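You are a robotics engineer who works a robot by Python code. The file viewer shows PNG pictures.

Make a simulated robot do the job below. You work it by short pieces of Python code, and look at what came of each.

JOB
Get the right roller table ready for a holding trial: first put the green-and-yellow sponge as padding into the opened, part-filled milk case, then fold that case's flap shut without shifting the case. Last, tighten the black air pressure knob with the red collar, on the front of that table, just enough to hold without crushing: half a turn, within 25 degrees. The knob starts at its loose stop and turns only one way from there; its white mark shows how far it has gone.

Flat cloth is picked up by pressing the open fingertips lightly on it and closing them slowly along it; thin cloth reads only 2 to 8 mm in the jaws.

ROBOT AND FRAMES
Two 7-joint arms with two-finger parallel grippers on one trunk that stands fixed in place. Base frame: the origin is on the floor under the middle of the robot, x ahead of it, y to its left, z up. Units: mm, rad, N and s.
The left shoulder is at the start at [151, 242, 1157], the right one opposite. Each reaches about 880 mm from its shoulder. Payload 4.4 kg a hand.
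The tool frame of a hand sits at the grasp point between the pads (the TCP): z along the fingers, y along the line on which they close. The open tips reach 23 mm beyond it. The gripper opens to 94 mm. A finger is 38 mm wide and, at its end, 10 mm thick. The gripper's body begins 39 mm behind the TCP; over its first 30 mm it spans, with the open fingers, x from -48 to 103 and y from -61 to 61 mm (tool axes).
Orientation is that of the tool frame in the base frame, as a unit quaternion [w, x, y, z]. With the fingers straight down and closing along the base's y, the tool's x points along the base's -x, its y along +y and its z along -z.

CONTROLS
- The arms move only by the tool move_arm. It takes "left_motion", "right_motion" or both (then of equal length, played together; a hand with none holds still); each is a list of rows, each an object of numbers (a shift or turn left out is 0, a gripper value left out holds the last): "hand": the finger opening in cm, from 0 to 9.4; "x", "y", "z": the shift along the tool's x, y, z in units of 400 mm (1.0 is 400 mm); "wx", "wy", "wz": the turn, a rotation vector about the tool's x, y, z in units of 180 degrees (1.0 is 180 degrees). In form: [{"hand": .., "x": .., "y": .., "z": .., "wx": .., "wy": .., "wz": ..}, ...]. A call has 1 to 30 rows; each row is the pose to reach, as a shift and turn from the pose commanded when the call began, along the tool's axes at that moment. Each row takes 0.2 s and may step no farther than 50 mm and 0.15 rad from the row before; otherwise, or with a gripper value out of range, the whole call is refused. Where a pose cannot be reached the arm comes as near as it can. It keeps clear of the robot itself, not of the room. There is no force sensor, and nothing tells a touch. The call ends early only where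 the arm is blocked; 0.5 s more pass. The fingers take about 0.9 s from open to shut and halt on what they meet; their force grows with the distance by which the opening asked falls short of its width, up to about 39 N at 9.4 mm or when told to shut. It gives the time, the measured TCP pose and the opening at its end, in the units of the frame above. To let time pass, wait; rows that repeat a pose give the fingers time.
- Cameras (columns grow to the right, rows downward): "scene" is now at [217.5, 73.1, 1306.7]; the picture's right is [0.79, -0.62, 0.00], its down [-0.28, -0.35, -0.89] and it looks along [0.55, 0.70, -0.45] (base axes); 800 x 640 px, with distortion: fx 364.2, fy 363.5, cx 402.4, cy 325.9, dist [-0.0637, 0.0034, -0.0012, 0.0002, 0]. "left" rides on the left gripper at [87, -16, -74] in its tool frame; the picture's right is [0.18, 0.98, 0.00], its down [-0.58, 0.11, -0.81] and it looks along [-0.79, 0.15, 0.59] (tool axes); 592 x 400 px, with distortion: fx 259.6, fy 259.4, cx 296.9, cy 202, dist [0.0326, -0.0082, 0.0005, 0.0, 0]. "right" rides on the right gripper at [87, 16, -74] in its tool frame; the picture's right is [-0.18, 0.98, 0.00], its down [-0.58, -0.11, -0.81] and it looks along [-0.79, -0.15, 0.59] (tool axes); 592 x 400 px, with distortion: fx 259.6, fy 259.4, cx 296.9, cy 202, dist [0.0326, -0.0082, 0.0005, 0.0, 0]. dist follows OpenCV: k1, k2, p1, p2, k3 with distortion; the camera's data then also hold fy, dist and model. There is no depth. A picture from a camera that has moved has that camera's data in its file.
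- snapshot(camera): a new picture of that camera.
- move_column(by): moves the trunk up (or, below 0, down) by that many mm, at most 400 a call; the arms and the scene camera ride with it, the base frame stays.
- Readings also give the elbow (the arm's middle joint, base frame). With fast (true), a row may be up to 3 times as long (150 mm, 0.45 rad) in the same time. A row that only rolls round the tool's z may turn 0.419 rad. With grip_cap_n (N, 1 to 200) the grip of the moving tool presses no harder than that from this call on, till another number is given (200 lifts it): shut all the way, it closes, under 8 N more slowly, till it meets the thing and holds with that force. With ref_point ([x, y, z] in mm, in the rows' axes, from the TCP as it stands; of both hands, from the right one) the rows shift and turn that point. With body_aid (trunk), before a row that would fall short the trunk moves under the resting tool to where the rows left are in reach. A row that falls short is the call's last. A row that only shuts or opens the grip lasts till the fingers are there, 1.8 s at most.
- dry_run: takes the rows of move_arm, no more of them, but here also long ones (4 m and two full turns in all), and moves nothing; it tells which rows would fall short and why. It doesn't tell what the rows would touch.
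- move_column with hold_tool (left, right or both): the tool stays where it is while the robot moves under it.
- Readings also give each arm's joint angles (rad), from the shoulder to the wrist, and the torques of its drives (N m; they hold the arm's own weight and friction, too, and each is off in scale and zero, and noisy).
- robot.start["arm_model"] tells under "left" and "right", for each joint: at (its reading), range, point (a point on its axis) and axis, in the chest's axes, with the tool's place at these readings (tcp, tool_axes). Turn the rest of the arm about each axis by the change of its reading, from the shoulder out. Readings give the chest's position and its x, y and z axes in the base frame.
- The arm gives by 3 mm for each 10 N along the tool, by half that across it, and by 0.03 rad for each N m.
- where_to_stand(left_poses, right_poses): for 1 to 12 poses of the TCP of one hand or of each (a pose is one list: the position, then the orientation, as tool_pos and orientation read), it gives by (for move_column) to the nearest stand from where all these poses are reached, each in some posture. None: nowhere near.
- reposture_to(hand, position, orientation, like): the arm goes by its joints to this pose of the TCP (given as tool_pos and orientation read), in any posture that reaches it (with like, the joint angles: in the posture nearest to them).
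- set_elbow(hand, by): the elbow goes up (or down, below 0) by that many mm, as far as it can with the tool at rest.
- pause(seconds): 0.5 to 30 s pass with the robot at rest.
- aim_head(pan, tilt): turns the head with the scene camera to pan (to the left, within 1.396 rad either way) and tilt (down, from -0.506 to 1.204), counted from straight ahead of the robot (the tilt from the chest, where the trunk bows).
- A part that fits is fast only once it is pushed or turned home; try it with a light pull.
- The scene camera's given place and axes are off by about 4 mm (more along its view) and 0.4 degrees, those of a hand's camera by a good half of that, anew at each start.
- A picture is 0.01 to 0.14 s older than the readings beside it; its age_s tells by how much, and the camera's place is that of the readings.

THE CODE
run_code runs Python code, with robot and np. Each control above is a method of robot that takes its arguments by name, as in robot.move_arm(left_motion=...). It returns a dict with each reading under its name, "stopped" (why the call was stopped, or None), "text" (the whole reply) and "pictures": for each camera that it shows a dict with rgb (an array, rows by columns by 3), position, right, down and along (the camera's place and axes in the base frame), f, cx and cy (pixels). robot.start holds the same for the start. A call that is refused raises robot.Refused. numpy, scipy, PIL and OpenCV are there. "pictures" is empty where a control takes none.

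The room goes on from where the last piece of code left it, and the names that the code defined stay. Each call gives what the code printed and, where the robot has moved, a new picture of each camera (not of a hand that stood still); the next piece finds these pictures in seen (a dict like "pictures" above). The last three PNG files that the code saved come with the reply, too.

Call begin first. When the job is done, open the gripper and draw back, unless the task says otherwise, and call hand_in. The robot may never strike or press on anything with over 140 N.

Request:
begin()

```text
The code runs in /workdir/runs/start0.
time_s: 0.0
left_tool_pos: [314.9, 333.8, 1439.0]
left_orientation: [0.0, -0.001, 1.0, 0.0]
left_gripper_width: 94.2
left_joint angles: [1.021, 2.519, 0.072, 1.857, -0.426, 2.011, -2.585]
left_joint torques: [0.16, 7.87, 4.15, -6.51, -0.04, 0.07, -0.02]
left_elbow: [50.1, 482.4, 1427.1]
right_tool_pos: [315.3, 34.1, 1396.4]
right_orientation: [-0.001, -0.001, 1.0, -0.001]
right_gripper_width: 94.2
right_joint angles: [2.388, 0.576, -0.663, 1.834, -0.784, 2.011, -0.976]
right_joint torques: [17.14, 6.76, 6.86, -6.95, -0.2, -0.1, 0.15]
right_elbow: [467.6, -227.1, 1390.3]
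trunk travel left (down, up): [-167.0, 221.0]
chest position: [111.5, 1.5, 1158.6]
chest axes: [[0.9505, 0.0004, -0.3108], [-0.0004, 1.0, 0.0], [0.3108, 0.0001, 0.9505]]
head pan, tilt: [0.906, 0.466]
at 0 s; pictures: scene, right, left
```

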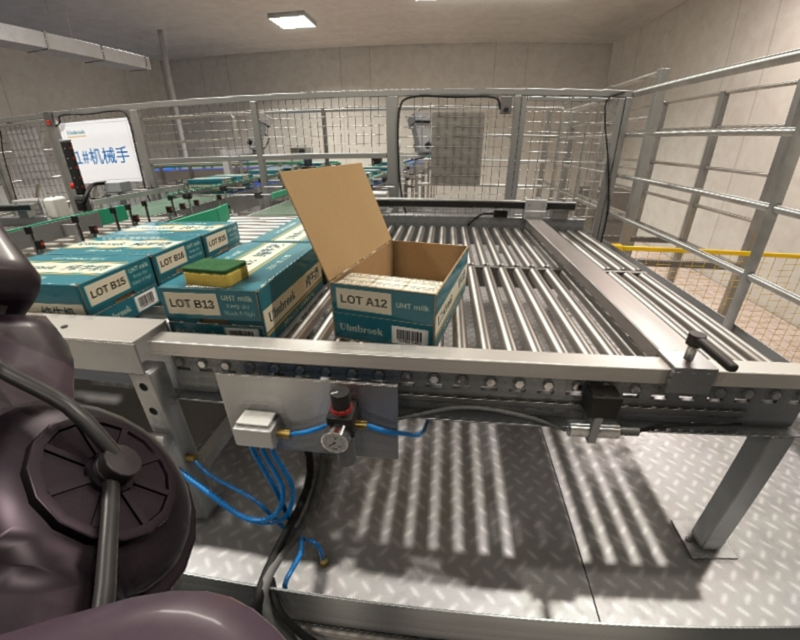

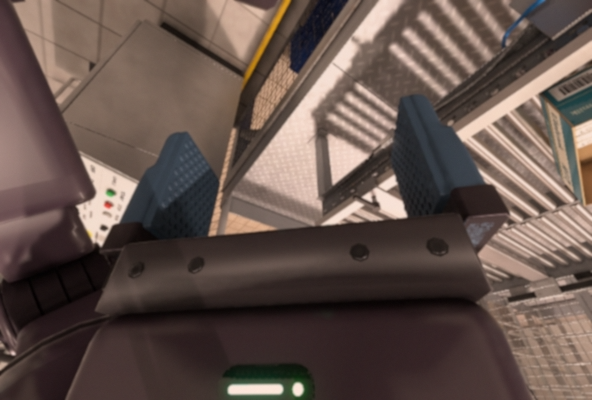

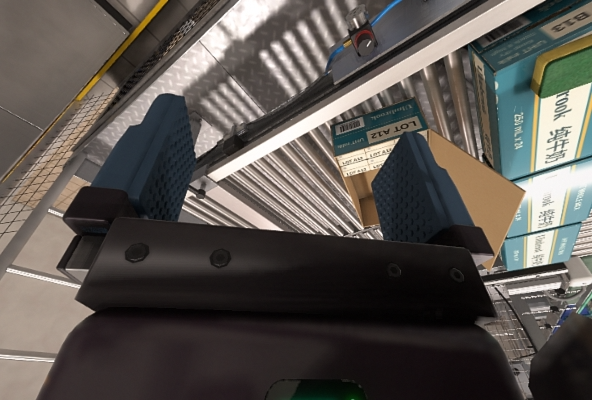

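```python
import numpy as np, cv2, json
from PIL import Image
s=robot.start
for k,v in s.items():
    if k not in('pictures','text'): print(k, v)
for c,p in s['pictures'].items():
    print(c,{k:(v if k!='rgb' else v.shape) for k,v in p.items()})
def crop(p,box,sc,name):
    im=Image.fromarray(p['rgb']).crop(box); im=im.resize((int(im.width*sc),int(im.height*sc)),Image.BICUBIC); im.save(name)
crop(s['pictures']['scene'],(140,140,500,480),3,'a.png')
crop(s['pictures']['left'],(296,0,592,280),3.5,'b.png')
```

```text
stopped None
time_s 0.0
left_tool_pos [314.9, 333.8, 1439.0]
left_orientation [0.0, -0.001, 1.0, 0.0]
left_gripper_width 94.2
left_joint angles [1.021, 2.519, 0.072, 1.857, -0.426, 2.011, -2.585]
left_joint torques [0.16, 7.87, 4.15, -6.51, -0.04, 0.07, -0.02]
left_elbow [50.1, 482.4, 1427.1]
right_tool_pos [315.3, 34.1, 1396.4]
right_orientation [-0.001, -0.001, 1.0, -0.001]
right_gripper_width 94.2
right_joint angles [2.388, 0.576, -0.663, 1.834, -0.784, 2.011, -0.976]
right_joint torques [17.14, 6.76, 6.86, -6.95, -0.2, -0.1, 0.15]
right_elbow [467.6, -227.1, 1390.3]
trunk travel left (down, up) [-167.0, 221.0]
chest position [111.5, 1.5, 1158.6]
chest axes [[0.9505, 0.0004, -0.3108], [-0.0004, 1.0, 0.0], [0.3108, 0.0001, 0.9505]]
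head pan, tilt [0.906, 0.466]
arm_model {'left': {'at': [1.02119, 2.51886, 0.07226, 1.8572, -0.42673, 2.00992, -2.58431], 'range': [[-1.15192, 2.96706], [-0.40143, 2.56563], [-2.56563, 2.56563], [0.03491, 2.51327], [-2.86234, 2.86234], [-2.00713, 2.00713], [-3.00197, 3.00197]], 'point': [[20.0, 170.8, 0.0], [38.6, 241.7, 10.0], [-19.2, 316.8, 70.3], [-139.1, 482.4, 237.2], [-84.4, 447.1, 332.1], [56.1, 334.7, 483.2], [73.2, 334.7, 430.9]], 'axis': [[0.0, -0.9553, -0.2955], [0.5224, -0.252, 0.8146], [0.5148, -0.6684, -0.5369], [0.7158, 0.6797, -0.16], [-0.5981, 0.4784, -0.643], [0.5024, 0.8489, 0.1643], [-0.3109, 0.0, 0.9505]], 'slides': [False, False, False, False, False, False, False], 'tcp': [106.5, 334.7, 329.2], 'tool_axes': [[-0.9505, -0.0003, -0.3109], [-0.0003, 1.0, -0.0001], [0.3109, 0.0, -0.9505]]}, 'right': {'at': [2.38691, 0.57596, -0.66305, 1.83364, -0.78348, 2.00992, -0.97564], 'range': [[-1.15192, 2.96706], [-0.40143, 2.56563], [-2.56563, 2.56563], [0.03491, 2.51327], [-2.86234, 2.86234], [-2.00713, 2.00713], [-3.00197, 3.00197]], 'point': [[20.0, -170.8, 0.0], [35.0, -233.6, 36.1], [109.0, -239.6, 120.3], [267.2, -229.4, 331.4], [215.6, -141.9, 385.5], [71.1, 34.2, 443.5], [88.2, 34.2, 391.2]], 'axis': [[0.0, -0.9553, 0.2955], [0.7285, -0.2024, -0.6544], [0.6591, -0.0531, 0.7502], [-0.5955, -0.646, 0.4775], [-0.6147, 0.7491, 0.2468], [-0.7869, -0.5611, -0.2568], [0.3101, 0.0002, -0.9507]], 'slides': [False, False, False, False, False, False, False], 'tcp': [121.4, 34.2, 289.5], 'tool_axes': [[-0.9507, -0.0006, -0.3101], [-0.0006, 1.0, 0.0], [0.3101, 0.0002, -0.9507]]}}
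scene {'position': array([ 217.5,   73.1, 1306.7]), 'right': array([ 0.7867, -0.6173,  0.    ]), 'down': array([-0.2777, -0.354 , -0.8931]), 'along': array([ 0.5513,  0.7026, -0.4499]), 'f': 364.2, 'cx': 402.4, 'cy': 325.9, 'fy': 363.5, 'dist': array([-0.0637,  0.0034, -0.0012,  0.0002,  0.    ]), 'model': 'radial', 'age_s': 0.019, 'rgb': (640, 800, 3)}
right {'position': array([ 229.3,   50.1, 1470.7]), 'right': array([1.826e-01, 9.832e-01, 5.000e-04]), 'down': array([ 0.5816, -0.1085,  0.8063]), 'along': array([ 0.7927, -0.147 , -0.5916]), 'f': 259.6, 'cx': 296.9, 'cy': 202.0, 'fy': 259.4, 'dist': array([ 0.0326, -0.0082,  0.0005,  0.    ,  0.    ]), 'model': 'radial', 'age_s': 0.029, 'rgb': (400, 592, 3)}
left {'position': array([ 227.4,  316.9, 1513. ]), 'right': array([-1.850e-01,  9.828e-01,  1.000e-04]), 'down': array([0.5823, 0.1095, 0.8055]), 'along': array([ 0.7916,  0.1491, -0.5926]), 'f': 259.6, 'cx': 296.9, 'cy': 202.0, 'fy': 259.4, 'dist': array([ 0.0326, -0.0082,  0.0005,  0.    ,  0.    ]), 'model': 'radial', 'age_s': 0.037, 'rgb': (400, 592, 3)}
at 0 s; pictures: a.png, b.png
```

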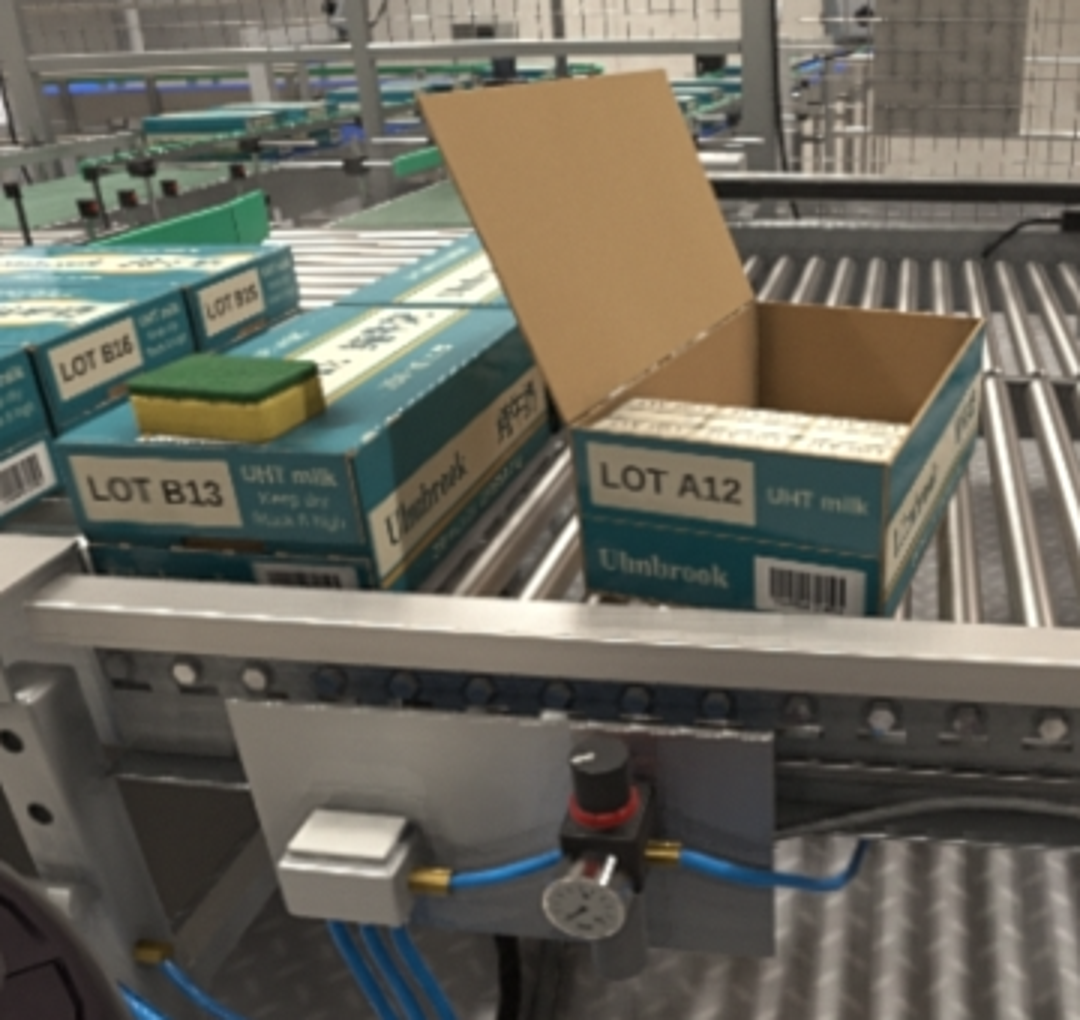

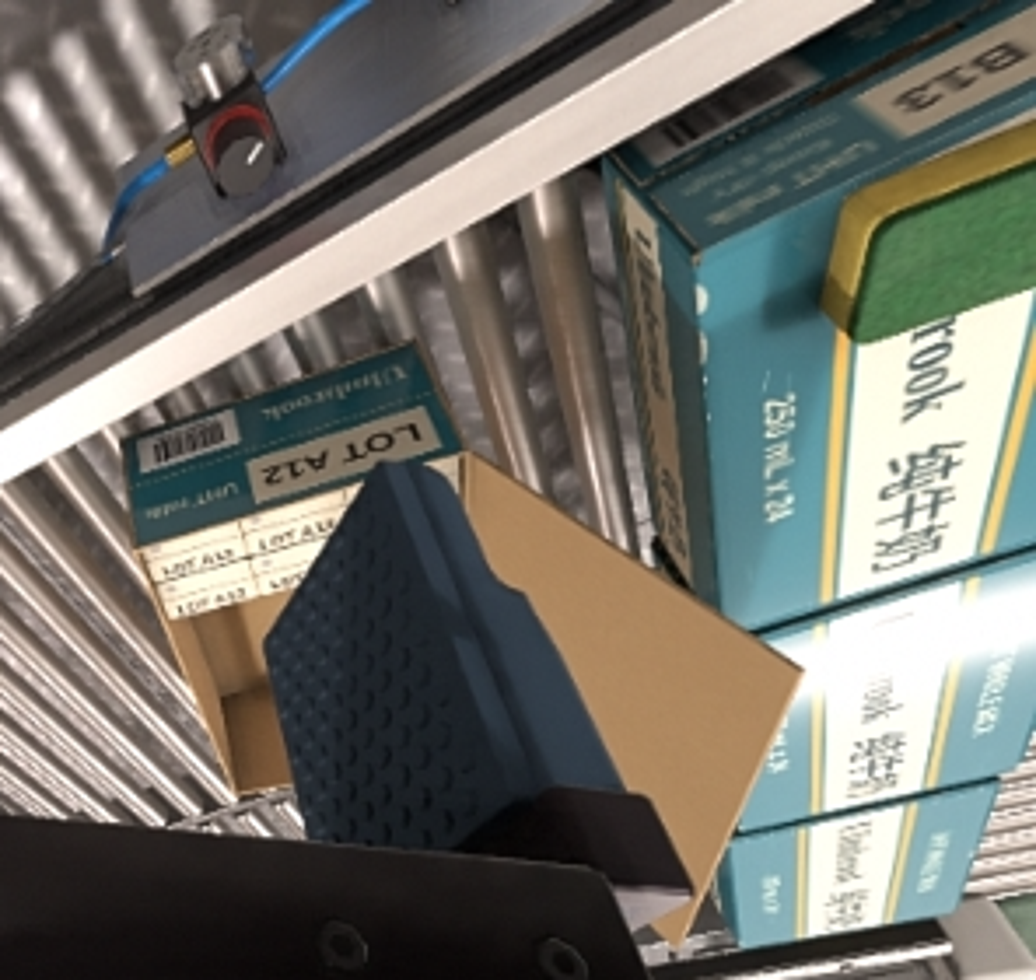

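```python
from scipy.spatial.transform import Rotation as Rot
np.set_printoptions(precision=3,suppress=True,linewidth=150)
def KK(p): return np.array([[p['f'],0,p['cx']],[0,p.get('fy',p['f']),p['cy']],[0,0,1.]])
def RC(p): return np.array([p['right'],p['down'],p['along']]).T
def ray(p,uv):
    n=cv2.undistortPointsIter(np.array([[uv]],float),KK(p),np.array(p['dist'],float),None,None,(cv2.TERM_CRITERIA_COUNT|cv2.TERM_CRITERIA_EPS,100,1e-9))[0,0]
    d=RC(p)@np.array([n[0],n[1],1]); return np.array(p['position'],float),d/np.linalg.norm(d)
def tri(*obs):
    A=np.zeros((3,3));b=np.zeros(3);rs=[]
    for p,uv in obs:
        o,d=ray(p,uv);M=np.eye(3)-np.outer(d,d);A+=M;b+=M@o;rs.append((o,M))
    X=np.linalg.solve(A,b);return X,[round(float(np.linalg.norm(M@(X-o))),1) for o,M in rs]
def onz(p,uv,z):
    o,d=ray(p,uv);return o+d*(z-o[2])/d[2]
def proj(p,X):
    X=np.atleast_2d(np.array(X,float));Xc=(X-p['position'])@RC(p)
    return cv2.projectPoints(Xc,np.zeros(3),np.zeros(3),KK(p),np.array(p['dist'],float))[0][:,0]
S0=s['pictures']['scene'];L0=s['pictures']['left'];R0=s['pictures']['right']
sa=lambda x,y:(x/3+140-.5,y/3+140-.5); lb=lambda x,y:(x/3.5+296-.5,y/3.5-.5)
for n,a,b in [('knob',(598,757),(245,165)),('hingeN',(572,428),(465,453)),('NR',(890,465),(137,550)),('FR',(983,320),(236,793)),('flapN',(418,96),(804,672)),('flapF',(665,70),(678,945)),('B13NR',(352,456),(697,252)),('spongeNR',(258,398),(880,222)),('spongeFR',(318,366),(856,338)),('caseNLbot',(586,593),(415,341))]:
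    print(n,*tri((S0,sa(*a)),(L0,lb(*b))))
```

```text
knob [427.129 493.193 962.271] [5.2, 5.2]
hingeN [ 501.179  636.423 1086.049] [5.6, 5.6]
NR [ 609.507  476.977 1085.1  ] [4.0, 4.0]
FR [ 871.246  650.144 1090.631] [4.7, 4.7]
flapN [ 456.706  699.667 1271.105] [5.1, 5.1]
flapF [ 724.56   873.212 1270.816] [4.1, 4.1]
B13NR [ 381.048  675.623 1084.501] [4.7, 4.7]
spongeNR [ 345.388  713.509 1116.468] [4.5, 4.5]
spongeFR [ 390.774  750.698 1117.966] [4.8, 4.8]
caseNLbot [501.484 638.386 972.819] [5.9, 5.9]
at 0 s; pictures: none, as the robot has not moved
```

```python
def q2R(q): return Rot.from_quat([q[1],q[2],q[3],q[0]]).as_matrix()
def R2q(R):
    x,y,z,w=Rot.from_matrix(R).as_quat(); return [float(w),float(x),float(y),float(z)]
last=dict(s)
def upd(r):
    for k,v in r.items():
        if k not in('pictures',): last[k]=v
    return r
def pose(h='left'): return np.array(last[h+'_tool_pos'],float),q2R(last[h+'_orientation'])
def Rdown(az,tilt=0,roll=0):
    # fingers down, tool -x pointing to azimuth az(deg); tilt: fingers swing toward az
    B=np.array([[-1,0,0],[0,1,0],[0,0,-1.]])
    return Rot.from_euler('z',az,degrees=True).as_matrix()@Rot.from_euler('y',-tilt,degrees=True).as_matrix()@B@Rot.from_euler('z',roll,degrees=True).as_matrix()
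def mkrows(h,wps,step=30,astep=0.12,start=None):
    p0,R0_=start if start is not None else pose(h); rows=[];pp,Rp=p0,R0_
    for w in wps:
        p=np.array(w[0],float) if w[0] is not None else pp; R=w[1] if w[1] is not None else Rp
        g=w[2] if len(w)>2 else None
        rv=Rot.from_matrix(Rp.T@R).as_rotvec()
        n=max(1,int(np.ceil(max(np.linalg.norm(p-pp)/step,np.linalg.norm(rv)/astep))))
        for i in range(1,n+1):
            pi=pp+(p-pp)*i/n;Ri=Rp@Rot.from_rotvec(rv*i/n).as_matrix()
            d=R0_.T@(pi-p0)/400;wv=Rot.from_matrix(R0_.T@Ri).as_rotvec()/np.pi
            row=dict(x=float(d[0]),y=float(d[1]),z=float(d[2]),wx=float(wv[0]),wy=float(wv[1]),wz=float(wv[2]))
            if g is not None: row['hand']=g/10
            rows.append(row)
        pp,Rp=p,R
    return rows
def show(h='left'):
    print('t',last['time_s'],h,last[h+'_tool_pos'],last[h+'_orientation'],'w',last[h+'_gripper_width'],'stopped',last.get('stopped'))
    print('   q',last[h+'_joint angles'],'tau',last[h+'_joint torques'],'elbow',last[h+'_elbow'],'chest',last['chest position'])
def dry(h,wps,**k):
    r=robot.dry_run(**{h+'_motion':mkrows(h,wps,**k)});print(r['text']);return r
print(robot.where_to_stand(left_poses=[[335,765,1105]+R2q(Rdown(30)),[335,765,1350]+R2q(Rdown(30))])['text'])
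for t in (0,15,30):
    print(t,robot.where_to_stand(left_poses=[[735,685,1010]+R2q(Rdown(33,t)),[735,685,1200]+R2q(Rdown(33,t))])['text'])
print(robot.where_to_stand(left_poses=[[427,493,955]+R2q(Rdown(33,0)),[427,493,955]+R2q(Rdown(33,45))])['text'])
```

```text
by: 100.0
0 by: None
15 by: None
30 by: -100.0
by: 0.0
at 0 s; pictures: scene
```

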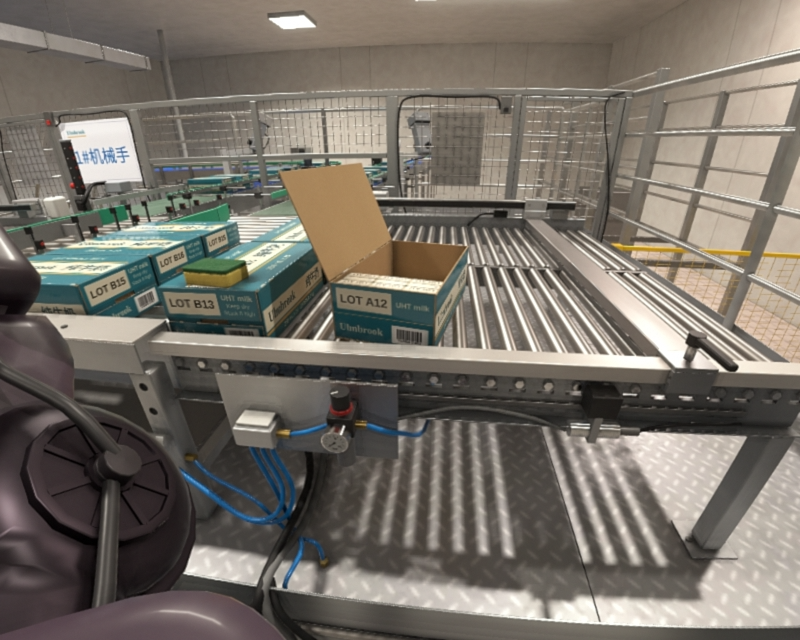

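```python
r=upd(robot.move_column(by=200));print(r['text'])
r=upd(robot.aim_head(pan=0.906,tilt=0.75));print(r['text'])
S1=robot.snapshot(camera='scene')['pictures']['scene']
print({k:v for k,v in S1.items() if k!='rgb'})
crop(S1,(160,120,520,460),3,'a.png')
```

```text
time_s: 3.0
left_tool_pos: [316.2, 333.9, 1639.2]
left_orientation: [0.002, 0.001, 1.0, 0.001]
left_gripper_width: 94.2
left_joint angles: [0.145, 2.368, 0.583, 1.705, -0.578, 1.974, -2.545]
left_joint torques: [6.95, 11.37, 6.0, -5.77, 0.01, 0.12, -0.04]
left_elbow: [52.2, 490.9, 1640.8]
right_tool_pos: [316.0, 34.0, 1595.9]
right_orientation: [0.0, 0.0, 1.0, -0.002]
right_gripper_width: 94.2
right_joint angles: [2.046, 0.592, -0.766, 1.71, -0.89, 2.016, -1.267]
right_joint torques: [18.47, 6.87, 8.28, -6.49, -0.13, -0.02, 0.1]
right_elbow: [384.2, -262.6, 1592.7]
trunk travel left (down, up): [-367.0, 21.0]
chest position: [29.6, -0.7, 1358.0]
chest axes: [[1.0, 0.0, 0.0012], [0.0, 1.0, 0.0001], [-0.0012, -0.0001, 1.0]]
head pan, tilt: [0.906, 0.466]
time_s: 4.2
left_tool_pos: [313.4, 332.6, 1639.0]
left_orientation: [0.002, 0.001, 1.0, 0.001]
left_gripper_width: 94.2
left_joint angles: [0.145, 2.37, 0.583, 1.705, -0.578, 1.976, -2.543]
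left_joint torques: [6.17, 11.12, 5.53, -6.01, -0.06, 0.0, -0.03]
left_elbow: [49.7, 495.3, 1641.4]
right_tool_pos: [315.6, 34.2, 1596.3]
right_orientation: [0.0, 0.0, 1.0, -0.002]
right_gripper_width: 94.2
right_joint angles: [2.046, 0.592, -0.766, 1.71, -0.89, 2.016, -1.267]
right_joint torques: [18.25, 7.29, 7.82, -6.58, -0.16, -0.11, 0.12]
right_elbow: [384.2, -262.6, 1592.7]
trunk travel left (down, up): [-367.0, 21.0]
chest position: [29.4, -0.6, 1358.1]
chest axes: [[1.0, 0.0, 0.0014], [0.0, 1.0, 0.0], [-0.0014, 0.0, 1.0]]
head pan, tilt: [0.906, 0.752]
{'position': array([ 107.9,   65.9, 1491.4]), 'right': array([ 0.786, -0.618,  0.   ]), 'down': array([-0.422, -0.537, -0.73 ]), 'along': array([ 0.451,  0.574, -0.683]), 'f': 364.2, 'cx': 402.4, 'cy': 325.9, 'fy': 363.5, 'dist': array([-0.064,  0.003, -0.001,  0.   ,  0.   ]), 'model': 'radial', 'age_s': 0.037}
at 4 s; pictures: scene, right, left, a.png
```

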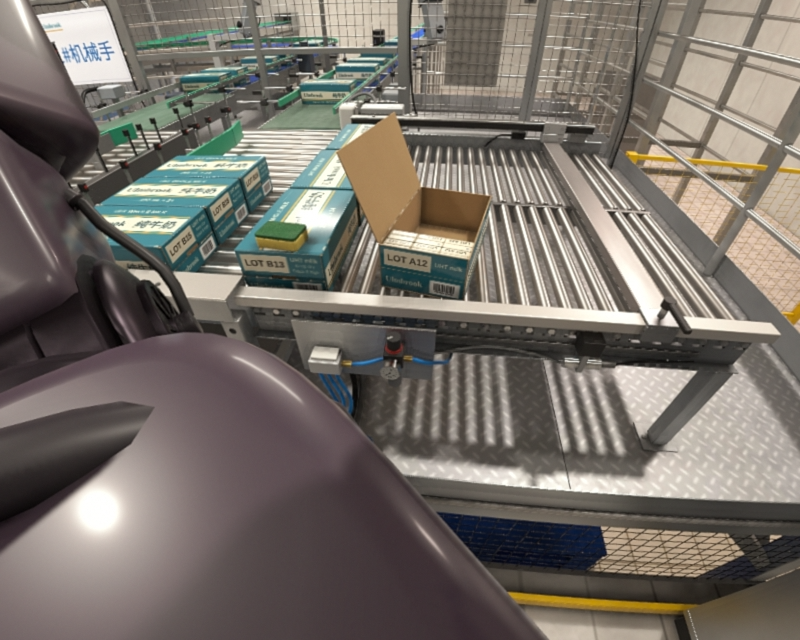

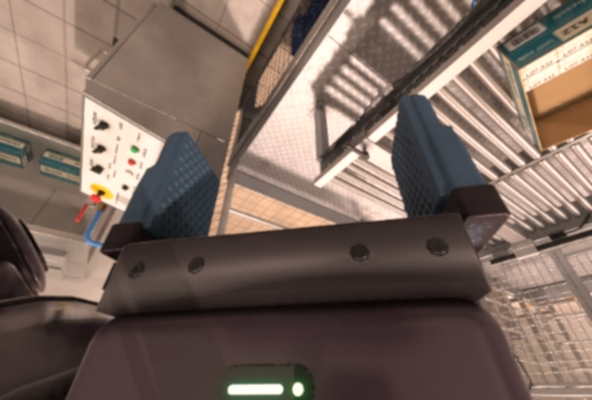

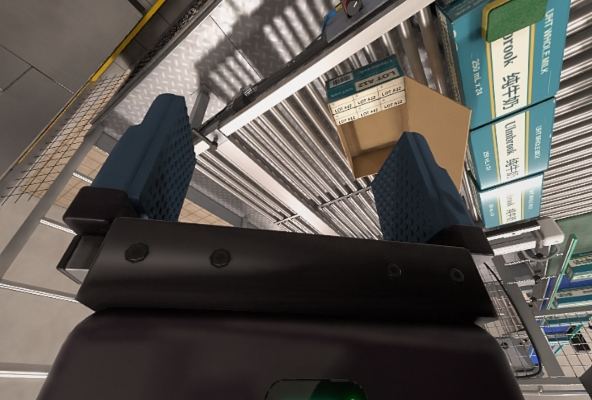

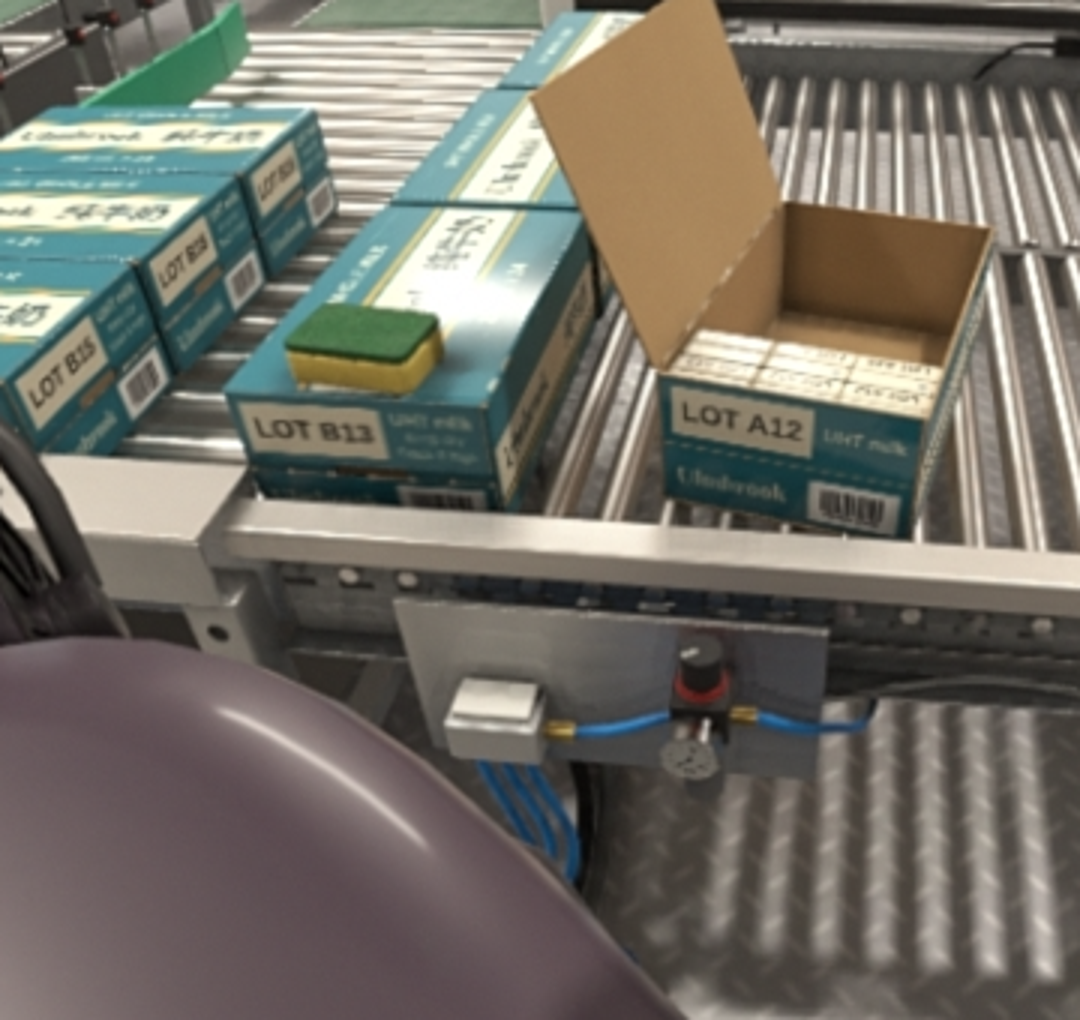

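```python
L1=seen['left'];R1=seen['right']
print({k:v for k,v in L1.items() if k!='rgb'})
crop(L1,(310,0,570,210),4,'a.png')
crop(R1,(472,0,592,170),5,'b.png')
```

```text
{'position': array([ 228.1,  316.7, 1713.4]), 'right': array([-0.184,  0.983,  0.001]), 'down': array([0.578, 0.108, 0.809]), 'along': array([ 0.795,  0.149, -0.588]), 'f': 259.6, 'cx': 296.9, 'cy': 202.0, 'fy': 259.4, 'dist': array([ 0.033, -0.008,  0.001,  0.   ,  0.   ]), 'model': 'radial', 'age_s': 0.022}
at 4 s; pictures: a.png, b.png
```

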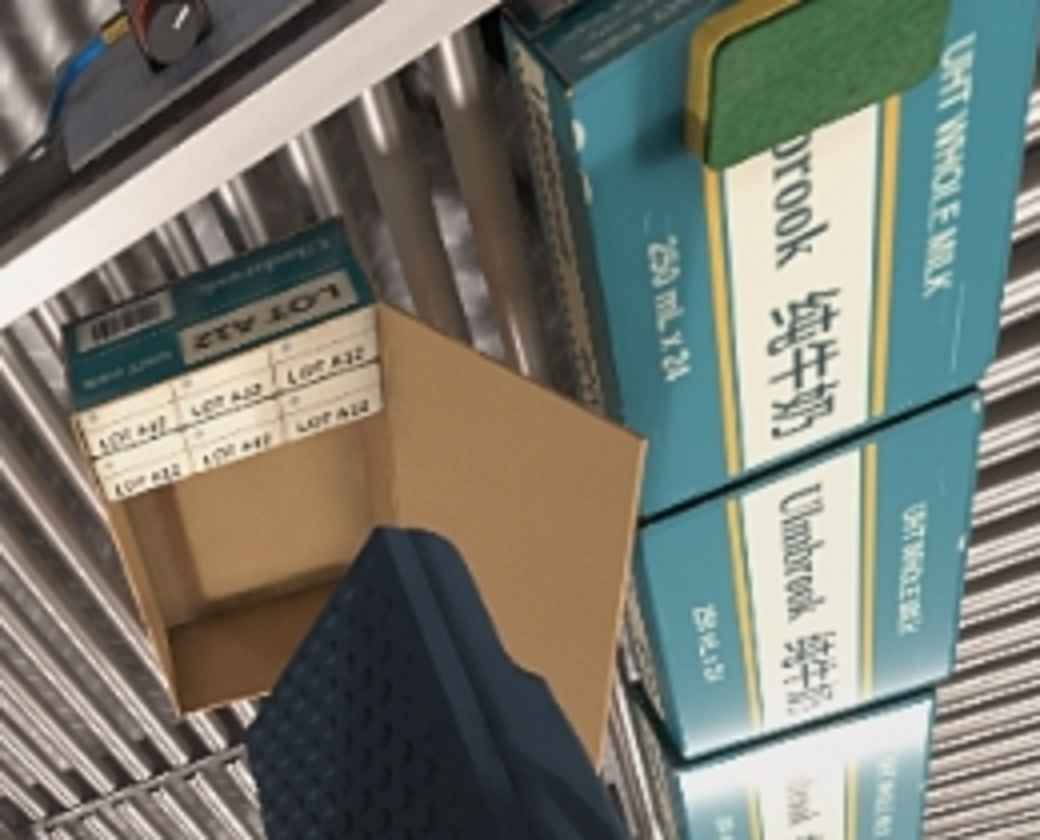

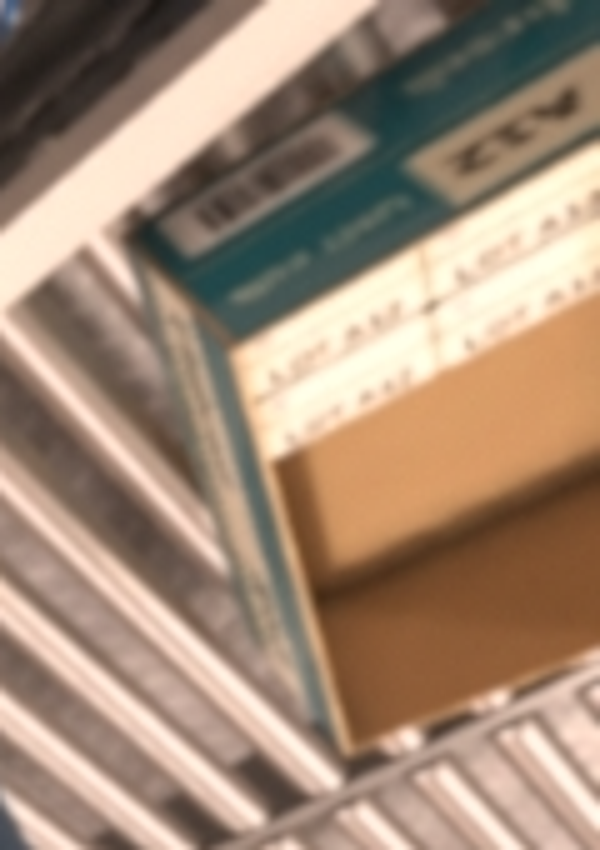

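```python
r=upd(robot.move_column(by=-200));show();show('right');print(last['chest axes'])
AM=s['arm_model']
def fk(h,q,cp=None,ca=None):
    m=AM[h];cp=np.array(last['chest position']) if cp is None else cp; C=np.array(last['chest axes']).T if ca is None else ca
    R=np.eye(3);t=np.zeros(3);pts=[]
    for i in range(7):
        a=np.array(m['axis'][i]);a/=np.linalg.norm(a);p=np.array(m['point'][i])
        pts.append(cp+C@(R@p+t))
        Ri=Rot.from_rotvec(a*(q[i]-m['at'][i])).as_matrix()
        t=R@(p-Ri@p)+t;R=R@Ri
    return cp+C@(R@np.array(m['tcp'])+t),C@R@np.array(m['tool_axes']).T,np.array(pts)
print(fk('left',last['left_joint angles']))
lb1=lambda x,y:(x/4+310-.5,y/4-.5); sa1=lambda x,y:(x/3+160-.5,y/3+120-.5)
for n,a,b,c,d in [('knob',(598,757),(245,165),(700,657),(172,33)),('hingeN',(572,428),(465,453),(661,372),(378,303)),('NR',(890,465),(137,550),(926,423),(75,412)),('FR',(983,320),(236,793),(994,228),(180,714)),('flapN',(418,96),(804,672),(531,96),(645,439)),('B13NR',(352,456),(697,252),(487,405),(570,87))]:
    print(n,*tri((S0,sa(*a)),(L0,lb(*b)),(S1,sa1(*c)),(L1,lb1(*d))),'LL',*tri((L0,lb(*b)),(L1,lb1(*d))),'SS',*tri((S0,sa(*a)),(S1,sa1(*c))))
dry('left',[([330,640,1330],Rdown(45,-25))])
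```

```text
t 7.2 left [313.1, 332.6, 1441.3] [0.003, -0.001, 1.0, 0.002] w 94.2 stopped None
   q [1.026, 2.52, 0.075, 1.857, -0.429, 2.012, -2.583] tau [-0.55, 7.04, 3.97, -6.27, -0.13, -0.03, 0.0] elbow [49.8, 482.8, 1426.6] chest [110.6, 0.2, 1159.8]
t 7.2 right [314.1, 32.7, 1399.3] [-0.001, 0.001, 1.0, 0.002] w 94.2 stopped None
   q [2.391, 0.576, -0.66, 1.831, -0.78, 2.011, -0.972] tau [16.24, 6.83, 6.97, -6.74, -0.25, -0.23, 0.12] elbow [464.9, -229.5, 1391.5] chest [110.6, 0.2, 1159.8]
[[0.9503, 0.0001, -0.3113], [0.0, 1.0, 0.0003], [0.3113, -0.0003, 0.9503]]
(array([ 312.597,  334.494, 1440.92 ]), array([[-1.   , -0.   ,  0.006],
       [-0.   ,  1.   ,  0.004],
       [-0.006,  0.004, -1.   ]]), array([[ 129.606,  171.002, 1153.625],
       [ 150.473,  241.874, 1157.424],
       [ 113.999,  316.943, 1232.596],
       [  51.111,  482.383, 1428.371],
       [ 132.046,  446.777, 1502.031],
       [ 311.641,  333.794, 1602.951],
       [ 311.95 ,  334.032, 1547.929]]))
knob [429.472 495.685 958.226] [5.9, 4.9, 8.1, 9.1] LL [444.129 500.281 934.045] [1.6, 1.6] SS [422.461 497.09  957.988] [1.3, 1.3]
hingeN [ 503.167  638.366 1085.817] [6.7, 4.7, 6.0, 7.6] LL [ 512.349  639.98  1080.049] [1.2, 1.2] SS [ 503.561  651.098 1079.303] [1.0, 1.0]
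NR [ 610.056  477.871 1084.278] [3.6, 4.4, 6.3, 5.5] LL [ 615.57   476.018 1083.941] [0.5, 0.5] SS [ 608.55   482.553 1080.733] [1.3, 1.3]
FR [ 878.045  654.689 1089.613] [6.1, 4.3, 6.2, 8.1] LL [ 903.529  661.813 1074.661] [0.9, 0.9] SS [ 891.658  673.162 1080.041] [0.1, 0.1]
flapN [ 459.029  703.594 1270.658] [5.8, 4.8, 6.5, 7.5] LL [ 466.815  704.86  1268.354] [1.2, 1.2] SS [ 456.459  712.565 1268.548] [0.0, 0.0]
B13NR [ 382.519  677.413 1084.792] [5.9, 3.8, 5.7, 7.0] LL [ 389.437  679.83  1078.756] [1.5, 1.5] SS [ 381.49   690.897 1078.843] [1.3, 1.3]
left hand would fall short: row 2, 3, 4, 5, 6, 7, 8, 9, 10, 11 (row 2: joint 2, 6 at its end (1 is at the shoulder); short by 18.0 mm and 0.052 rad; another posture of the arm reaches the last pose; with body_aid the robot looks for a place from which the rows are in reach)
at 7 s; pictures: scene, right, left
```

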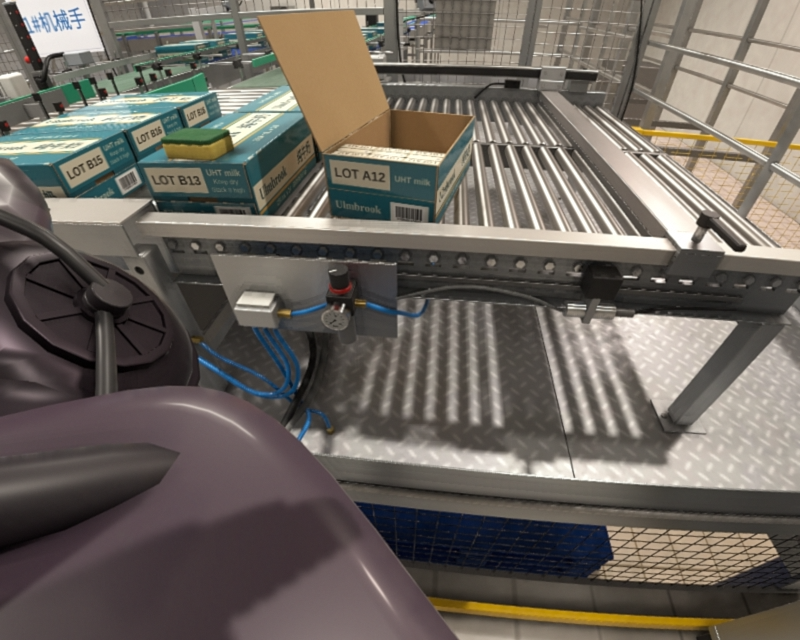

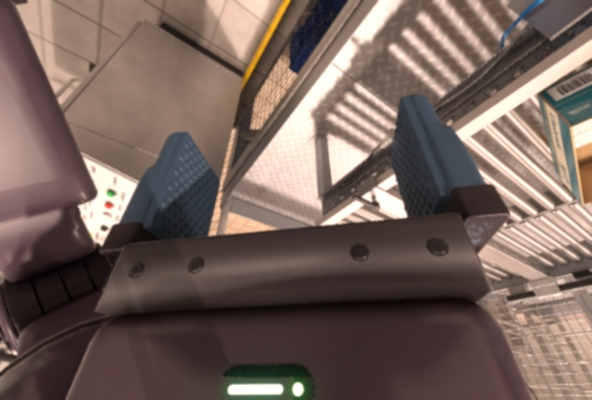

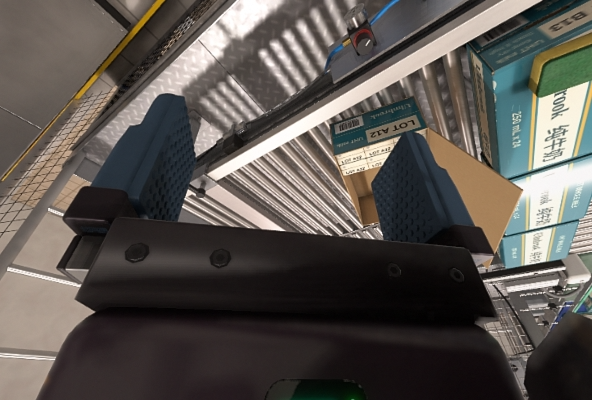

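```python
from scipy.optimize import least_squares
LO=np.array(AM['left']['range'])[:,0];HI=np.array(AM['left']['range'])[:,1]
def ik(h,p,R,q0,cp=None,ca=None,wq=0.5,elb=None):
    def f(q):
        t,Rr,pts=fk(h,q,cp,ca)
        e=[(t-p),Rot.from_matrix(R.T@Rr).as_rotvec()*300,wq*(q-q0)]
        if elb is not None: e.append([0.05*(pts[3][2]-elb)])
        return np.concatenate(e)
    q0=np.clip(np.array(q0,float),LO+.021,HI-.021)
    r=least_squares(f,q0,bounds=(LO+.02,HI-.02),max_nfev=60)
    t,Rr,pts=fk(h,r.x,cp,ca)
    return r.x,np.linalg.norm(t-p)+300*np.linalg.norm(Rot.from_matrix(R.T@Rr).as_rotvec()),pts
def iks(h,p,R,n=16,cp=None,ca=None,seed=0):
    rg=np.random.default_rng(seed);out=[]
    for i in range(n):
        q,e,pts=ik(h,np.array(p,float),R,rg.uniform(LO,HI),cp,ca,wq=0.2)
        if e<2: out.append((q,pts))
    out.sort(key=lambda a:-a[1][3][2])
    for q,pts in out: print('   ',q.round(2),'elbow',pts[3].round(),'margin %.2f'%np.min(np.minimum(q-LO,HI-q)))
    return out
import time;t0=time.time()
for nm,p,R in [('sponge130',[330,770,1115],Rdown(130)),('sponge-50',[330,770,1115],Rdown(-50)),('case213',[690,640,1003],Rdown(213,-8)),('case123',[690,640,1003],Rdown(123))]:
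    print(nm);iks('left',p,R,n=14)
print(time.time()-t0)
```

```text
sponge130
    [ 0.33  2.48 -1.18  1.49 -0.28  1.04 -1.89] elbow [ 173.  499. 1427.] margin 0.08
    [ 0.48  2.45 -1.21  1.49 -0.42  1.07 -1.8 ] elbow [ 150.  510. 1419.] margin 0.11
    [ 0.93  2.39 -1.34  1.5  -0.78  1.2  -1.58] elbow [  94.  538. 1381.] margin 0.18
    [ 2.25  1.01  1.84  1.5   1.1   1.36 -2.82] elbow [ 429.  442. 1334.] margin 0.18
    [ 2.15  0.99  1.81  1.5  -1.96 -1.44  0.29] elbow [ 441.  443. 1310.] margin 0.57
    [-1.01  1.45  1.34  1.45 -1.41  1.68 -1.29] elbow [  29.  602. 1235.] margin 0.14
    [ 1.82  0.94  1.68  1.5   1.48  1.74 -2.93] elbow [ 461.  455. 1215.] margin 0.07
    [-0.47  1.36  1.19  1.47 -1.71  1.99 -1.29] elbow [  52.  613. 1141.] margin 0.02
    [-0.47  1.36  1.19  1.47 -1.71  1.99 -1.29] elbow [  52.  613. 1141.] margin 0.02
sponge-50
    [ 2.74  1.14  1.96  1.49 -2.58 -1.04 -2.51] elbow [ 334.  457. 1427.] margin 0.23
    [ 0.34  2.48 -1.18  1.49 -0.29  1.04  1.26] elbow [ 171.  500. 1426.] margin 0.09
    [ 2.28  1.02  1.85  1.5  -2.07 -1.34 -2.81] elbow [ 425.  442. 1341.] margin 0.20
    [2.16 0.99 1.81 1.5  1.18 1.44 0.29] elbow [ 441.  443. 1311.] margin 0.57
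    [-0.81  1.42  1.27  1.46 -1.51  1.79  1.86] elbow [  33.  607. 1201.] margin 0.22
    [-0.47  1.36  1.19  1.47  1.43 -1.99 -1.29] elbow [  52.  613. 1141.] margin 0.02
    [-0.47  1.36  1.19  1.47 -1.71  1.99  1.85] elbow [  52.  613. 1141.] margin 0.02
    [-0.47  1.36  1.19  1.47 -1.71  1.99  1.85] elbow [  52.  613. 1141.] margin 0.02
case213
    [-1.11  2.43  0.79  0.89 -0.8   1.08  0.3 ] elbow [ 360.  510. 1263.] margin 0.05
    [ 1.65  1.54 -1.59  1.11 -1.31  1.23  0.49] elbow [ 336.  563. 1228.] margin 0.78
    [ 1.34  1.51 -1.1   1.11 -1.5   1.36  0.51] elbow [ 330.  571. 1189.] margin 0.65
    [ 1.71  0.48  1.69  1.11  1.86  1.58 -0.63] elbow [ 523.  316. 1128.] margin 0.43
    [ 1.02  1.34 -0.41  1.09 -1.88  1.61  0.48] elbow [ 333.  568. 1115.] margin 0.40
    [ 1.    1.3  -0.32  1.09  1.2  -1.65 -2.67] elbow [ 335.  564. 1103.] margin 0.33
    [ 0.99  1.3  -0.31  1.09 -1.95  1.65  0.47] elbow [ 336.  564. 1102.] margin 0.35
    [ 0.96  1.08  0.1   1.09 -2.34  1.85  0.34] elbow [ 359.  533. 1045.] margin 0.16
case123
    [ 1.83  1.45 -1.9   0.96 -1.07  1.3  -1.21] elbow [ 366.  541. 1242.] margin 0.66
    [ 1.49  1.46 -1.3   0.96 -1.36  1.46 -1.15] elbow [ 355.  556. 1197.] margin 0.55
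    [ 1.82  0.57  1.88  0.96  1.57  1.56 -2.14] elbow [ 520.  338. 1170.] margin 0.45
    [ 1.76  0.55  1.77  0.96  1.69  1.63 -2.14] elbow [ 519.  338. 1150.] margin 0.38
    [ 1.72  0.55  1.71  0.96 -1.38 -1.66  1.01] elbow [ 518.  340. 1139.] margin 0.34
    [ 1.07  1.18 -0.19  0.94 -2.09  1.84 -1.21] elbow [ 367.  541. 1087.] margin 0.16
    [ 1.07  1.01  0.18  0.94 -2.5   1.99 -1.35] elbow [ 390.  510. 1048.] margin 0.02
6.679961919784546
at 7 s; pictures: none, as the robot has not moved
```

```python
dry('left',[([330,450,1400],Rdown(25,10)),([290,620,1330],Rdown(70,0))])
dry('left',[([340,450,1380],Rdown(30,0)),([290,620,1330],Rdown(70,0))])
dry('left',[([360,400,1380],Rdown(20,15)),([330,560,1330],Rdown(60,0))])
```

```text
every row is in reach
every row is in reach
every row is in reach
at 7 s; pictures: scene
```

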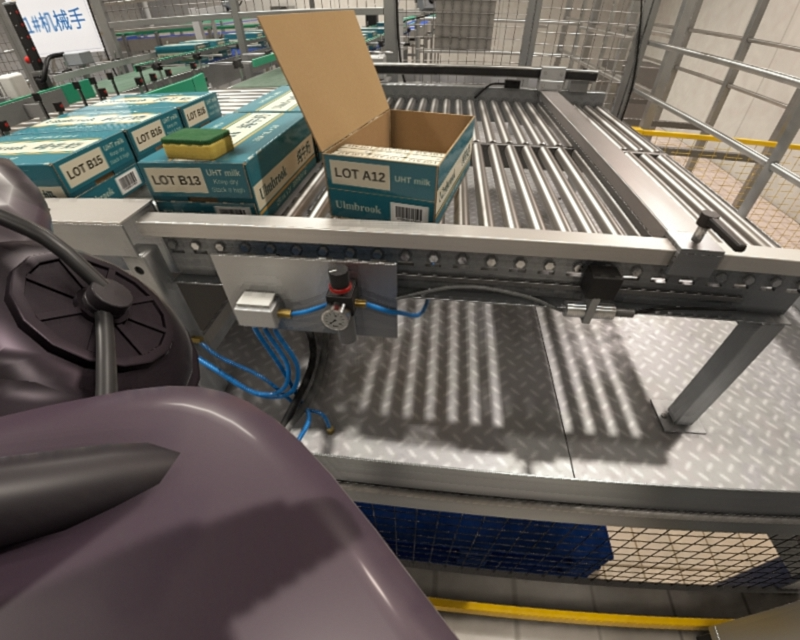

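```python
def go(wps,h='left',step=30,astep=0.12,check=True,**kw):
    rows=mkrows(h,wps,step=step,astep=astep)
    assert len(rows)<=30,len(rows)
    if check:
        t=robot.dry_run(**{h+'_motion':rows})['text']
        if 'every row is in reach' not in t: print('DRY:',t);raise RuntimeError('not in reach')
    r=upd(robot.move_arm(**{h+'_motion':rows},**kw));show(h);return r
def snap(c='left'): return robot.snapshot(camera=c)['pictures'][c]
def save(p,name,sc=2,rot=True):
    im=Image.fromarray(p['rgb']);im=im.resize((im.width*sc,im.height*sc),Image.BICUBIC);im.save(name)
go([([360,400,1380],Rdown(20,15)),([380,500,1330],Rdown(35,0))])
L2=snap();save(L2,'a.png')
go([([280,650,1290],Rdown(60,0))])
L3=snap();save(L3,'b.png')
upd(robot.aim_head(pan=0.906,tilt=0.55));
```

```text
t 9.3 left [381.2, 502.0, 1326.4] [-0.003, -0.301, 0.954, -0.003] w 94.2 stopped None
   q [1.312, 2.375, -0.599, 1.874, -0.852, 1.878, -2.337] tau [1.92, 9.86, 8.13, -4.36, -0.14, 0.05, 0.02] elbow [61.2, 543.0, 1365.0] chest [111.1, -0.3, 1159.9]
t 11.2 left [279.3, 652.1, 1293.0] [0.0, -0.499, 0.867, 0.001] w 94.2 stopped None
   q [1.607, 2.564, -1.094, 1.719, -1.082, 1.908, -2.403] tau [-4.18, 4.1, 9.56, -2.68, -0.13, 0.05, 0.0] elbow [-19.6, 531.2, 1325.4] chest [111.3, -0.1, 1159.6]
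at 12 s; pictures: scene, left, a.png, b.png
```

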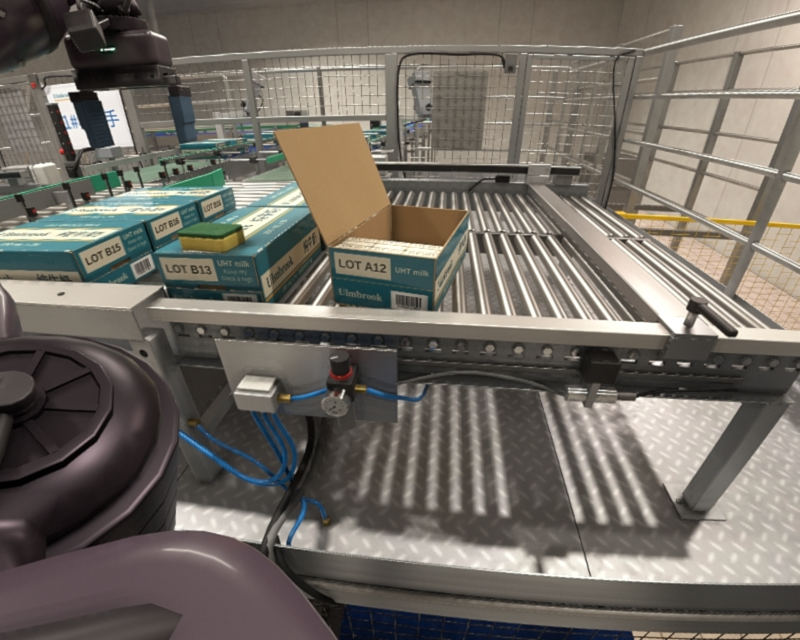

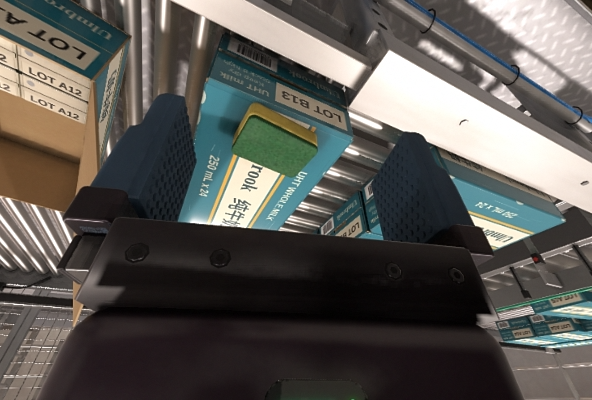

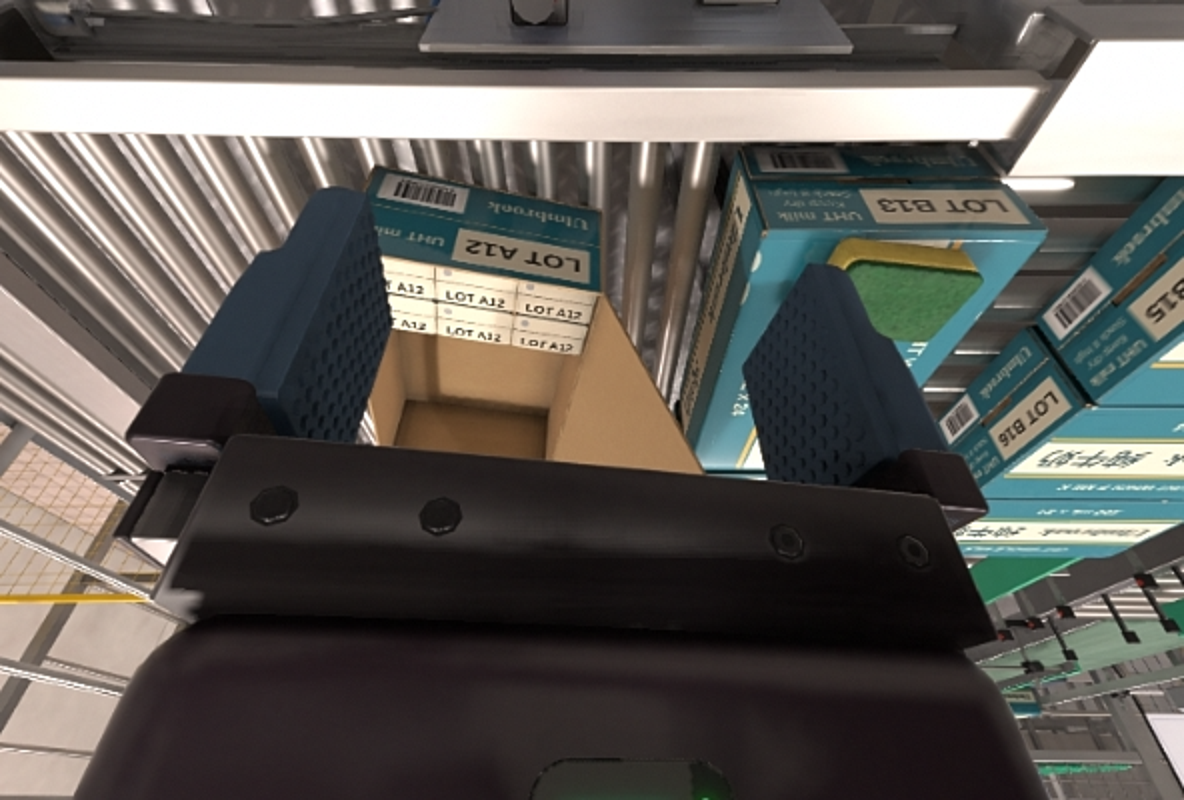

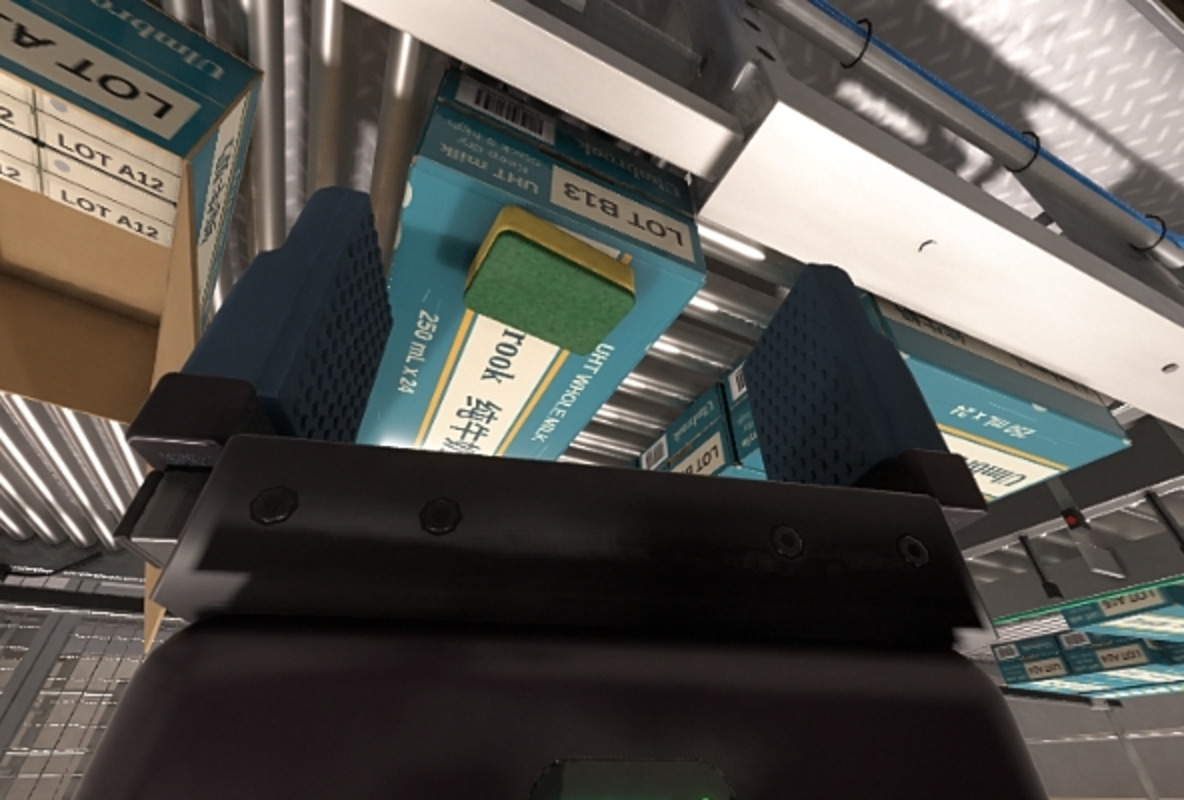

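```python
h2=lambda x,y:(x/2-.5,y/2-.5)
P={}
for n,obs in {
 'hingeN':[(L0,lb(465,453)),(L1,lb1(378,303)),(L2,h2(601,293)),(L3,h2(186,159))],
 'NLbot':[(L0,lb(415,341)),(L1,lb1(342,218)),(L2,h2(601,209)),(L3,h2(263,72))],
 'NRbot':[(L0,lb(121,440)),(L1,lb1(62,327)),(L2,h2(375,167))],
 'B13NR':[(L0,lb(697,252)),(L1,lb1(570,87)),(L2,h2(765,229)),(L3,h2(416,157))],
 'B13NL':[(L2,h2(1046,229)),(L3,h2(706,273))],
 'cartonFL':[(L1,lb1(382,411)),(L2,h2(580,355)),(L3,h2(170,248))],
 'spNR':[(L0,lb(880,222)),(L1,lb1(718,42)),(L2,h2(853,262)),(L3,h2(502,230))],
 'spNL':[(L2,h2(979,274)),(L3,h2(635,297))],
 'spFL':[(L1,lb1(937,72)),(L2,h2(925,341)),(L3,h2(585,355))],
 'spFR':[(L0,lb(856,338)),(L1,lb1(712,168)),(L3,h2(466,303))],
 }.items():
    X,e=tri(*obs);P[n]=X;print(n,X,e)
crop(L3,(210,70,370,200),6,'a.png')
```

```text
hingeN [ 510.67   638.093 1083.828] [1.5, 1.2, 0.4, 1.2]
NLbot [511.247 639.794 969.957] [1.7, 2.3, 2.2, 1.3]
NRbot [621.844 475.932 966.391] [1.7, 0.6, 1.2]
B13NR [ 388.69   676.205 1085.284] [2.9, 0.8, 0.7, 3.3]
B13NL [ 254.345  805.705 1090.935] [1.3, 1.3]
cartonFL [ 578.958  679.64  1080.578] [1.3, 1.9, 0.6]
spNR [ 352.453  713.828 1118.182] [3.0, 0.4, 0.4, 2.9]
spNL [ 298.726  785.793 1117.372] [1.8, 1.8]
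spFL [ 344.906  822.119 1122.754] [1.4, 1.2, 1.6]
spFR [ 399.757  753.912 1117.62 ] [3.5, 1.2, 2.6]
at 12 s; pictures: a.png
```

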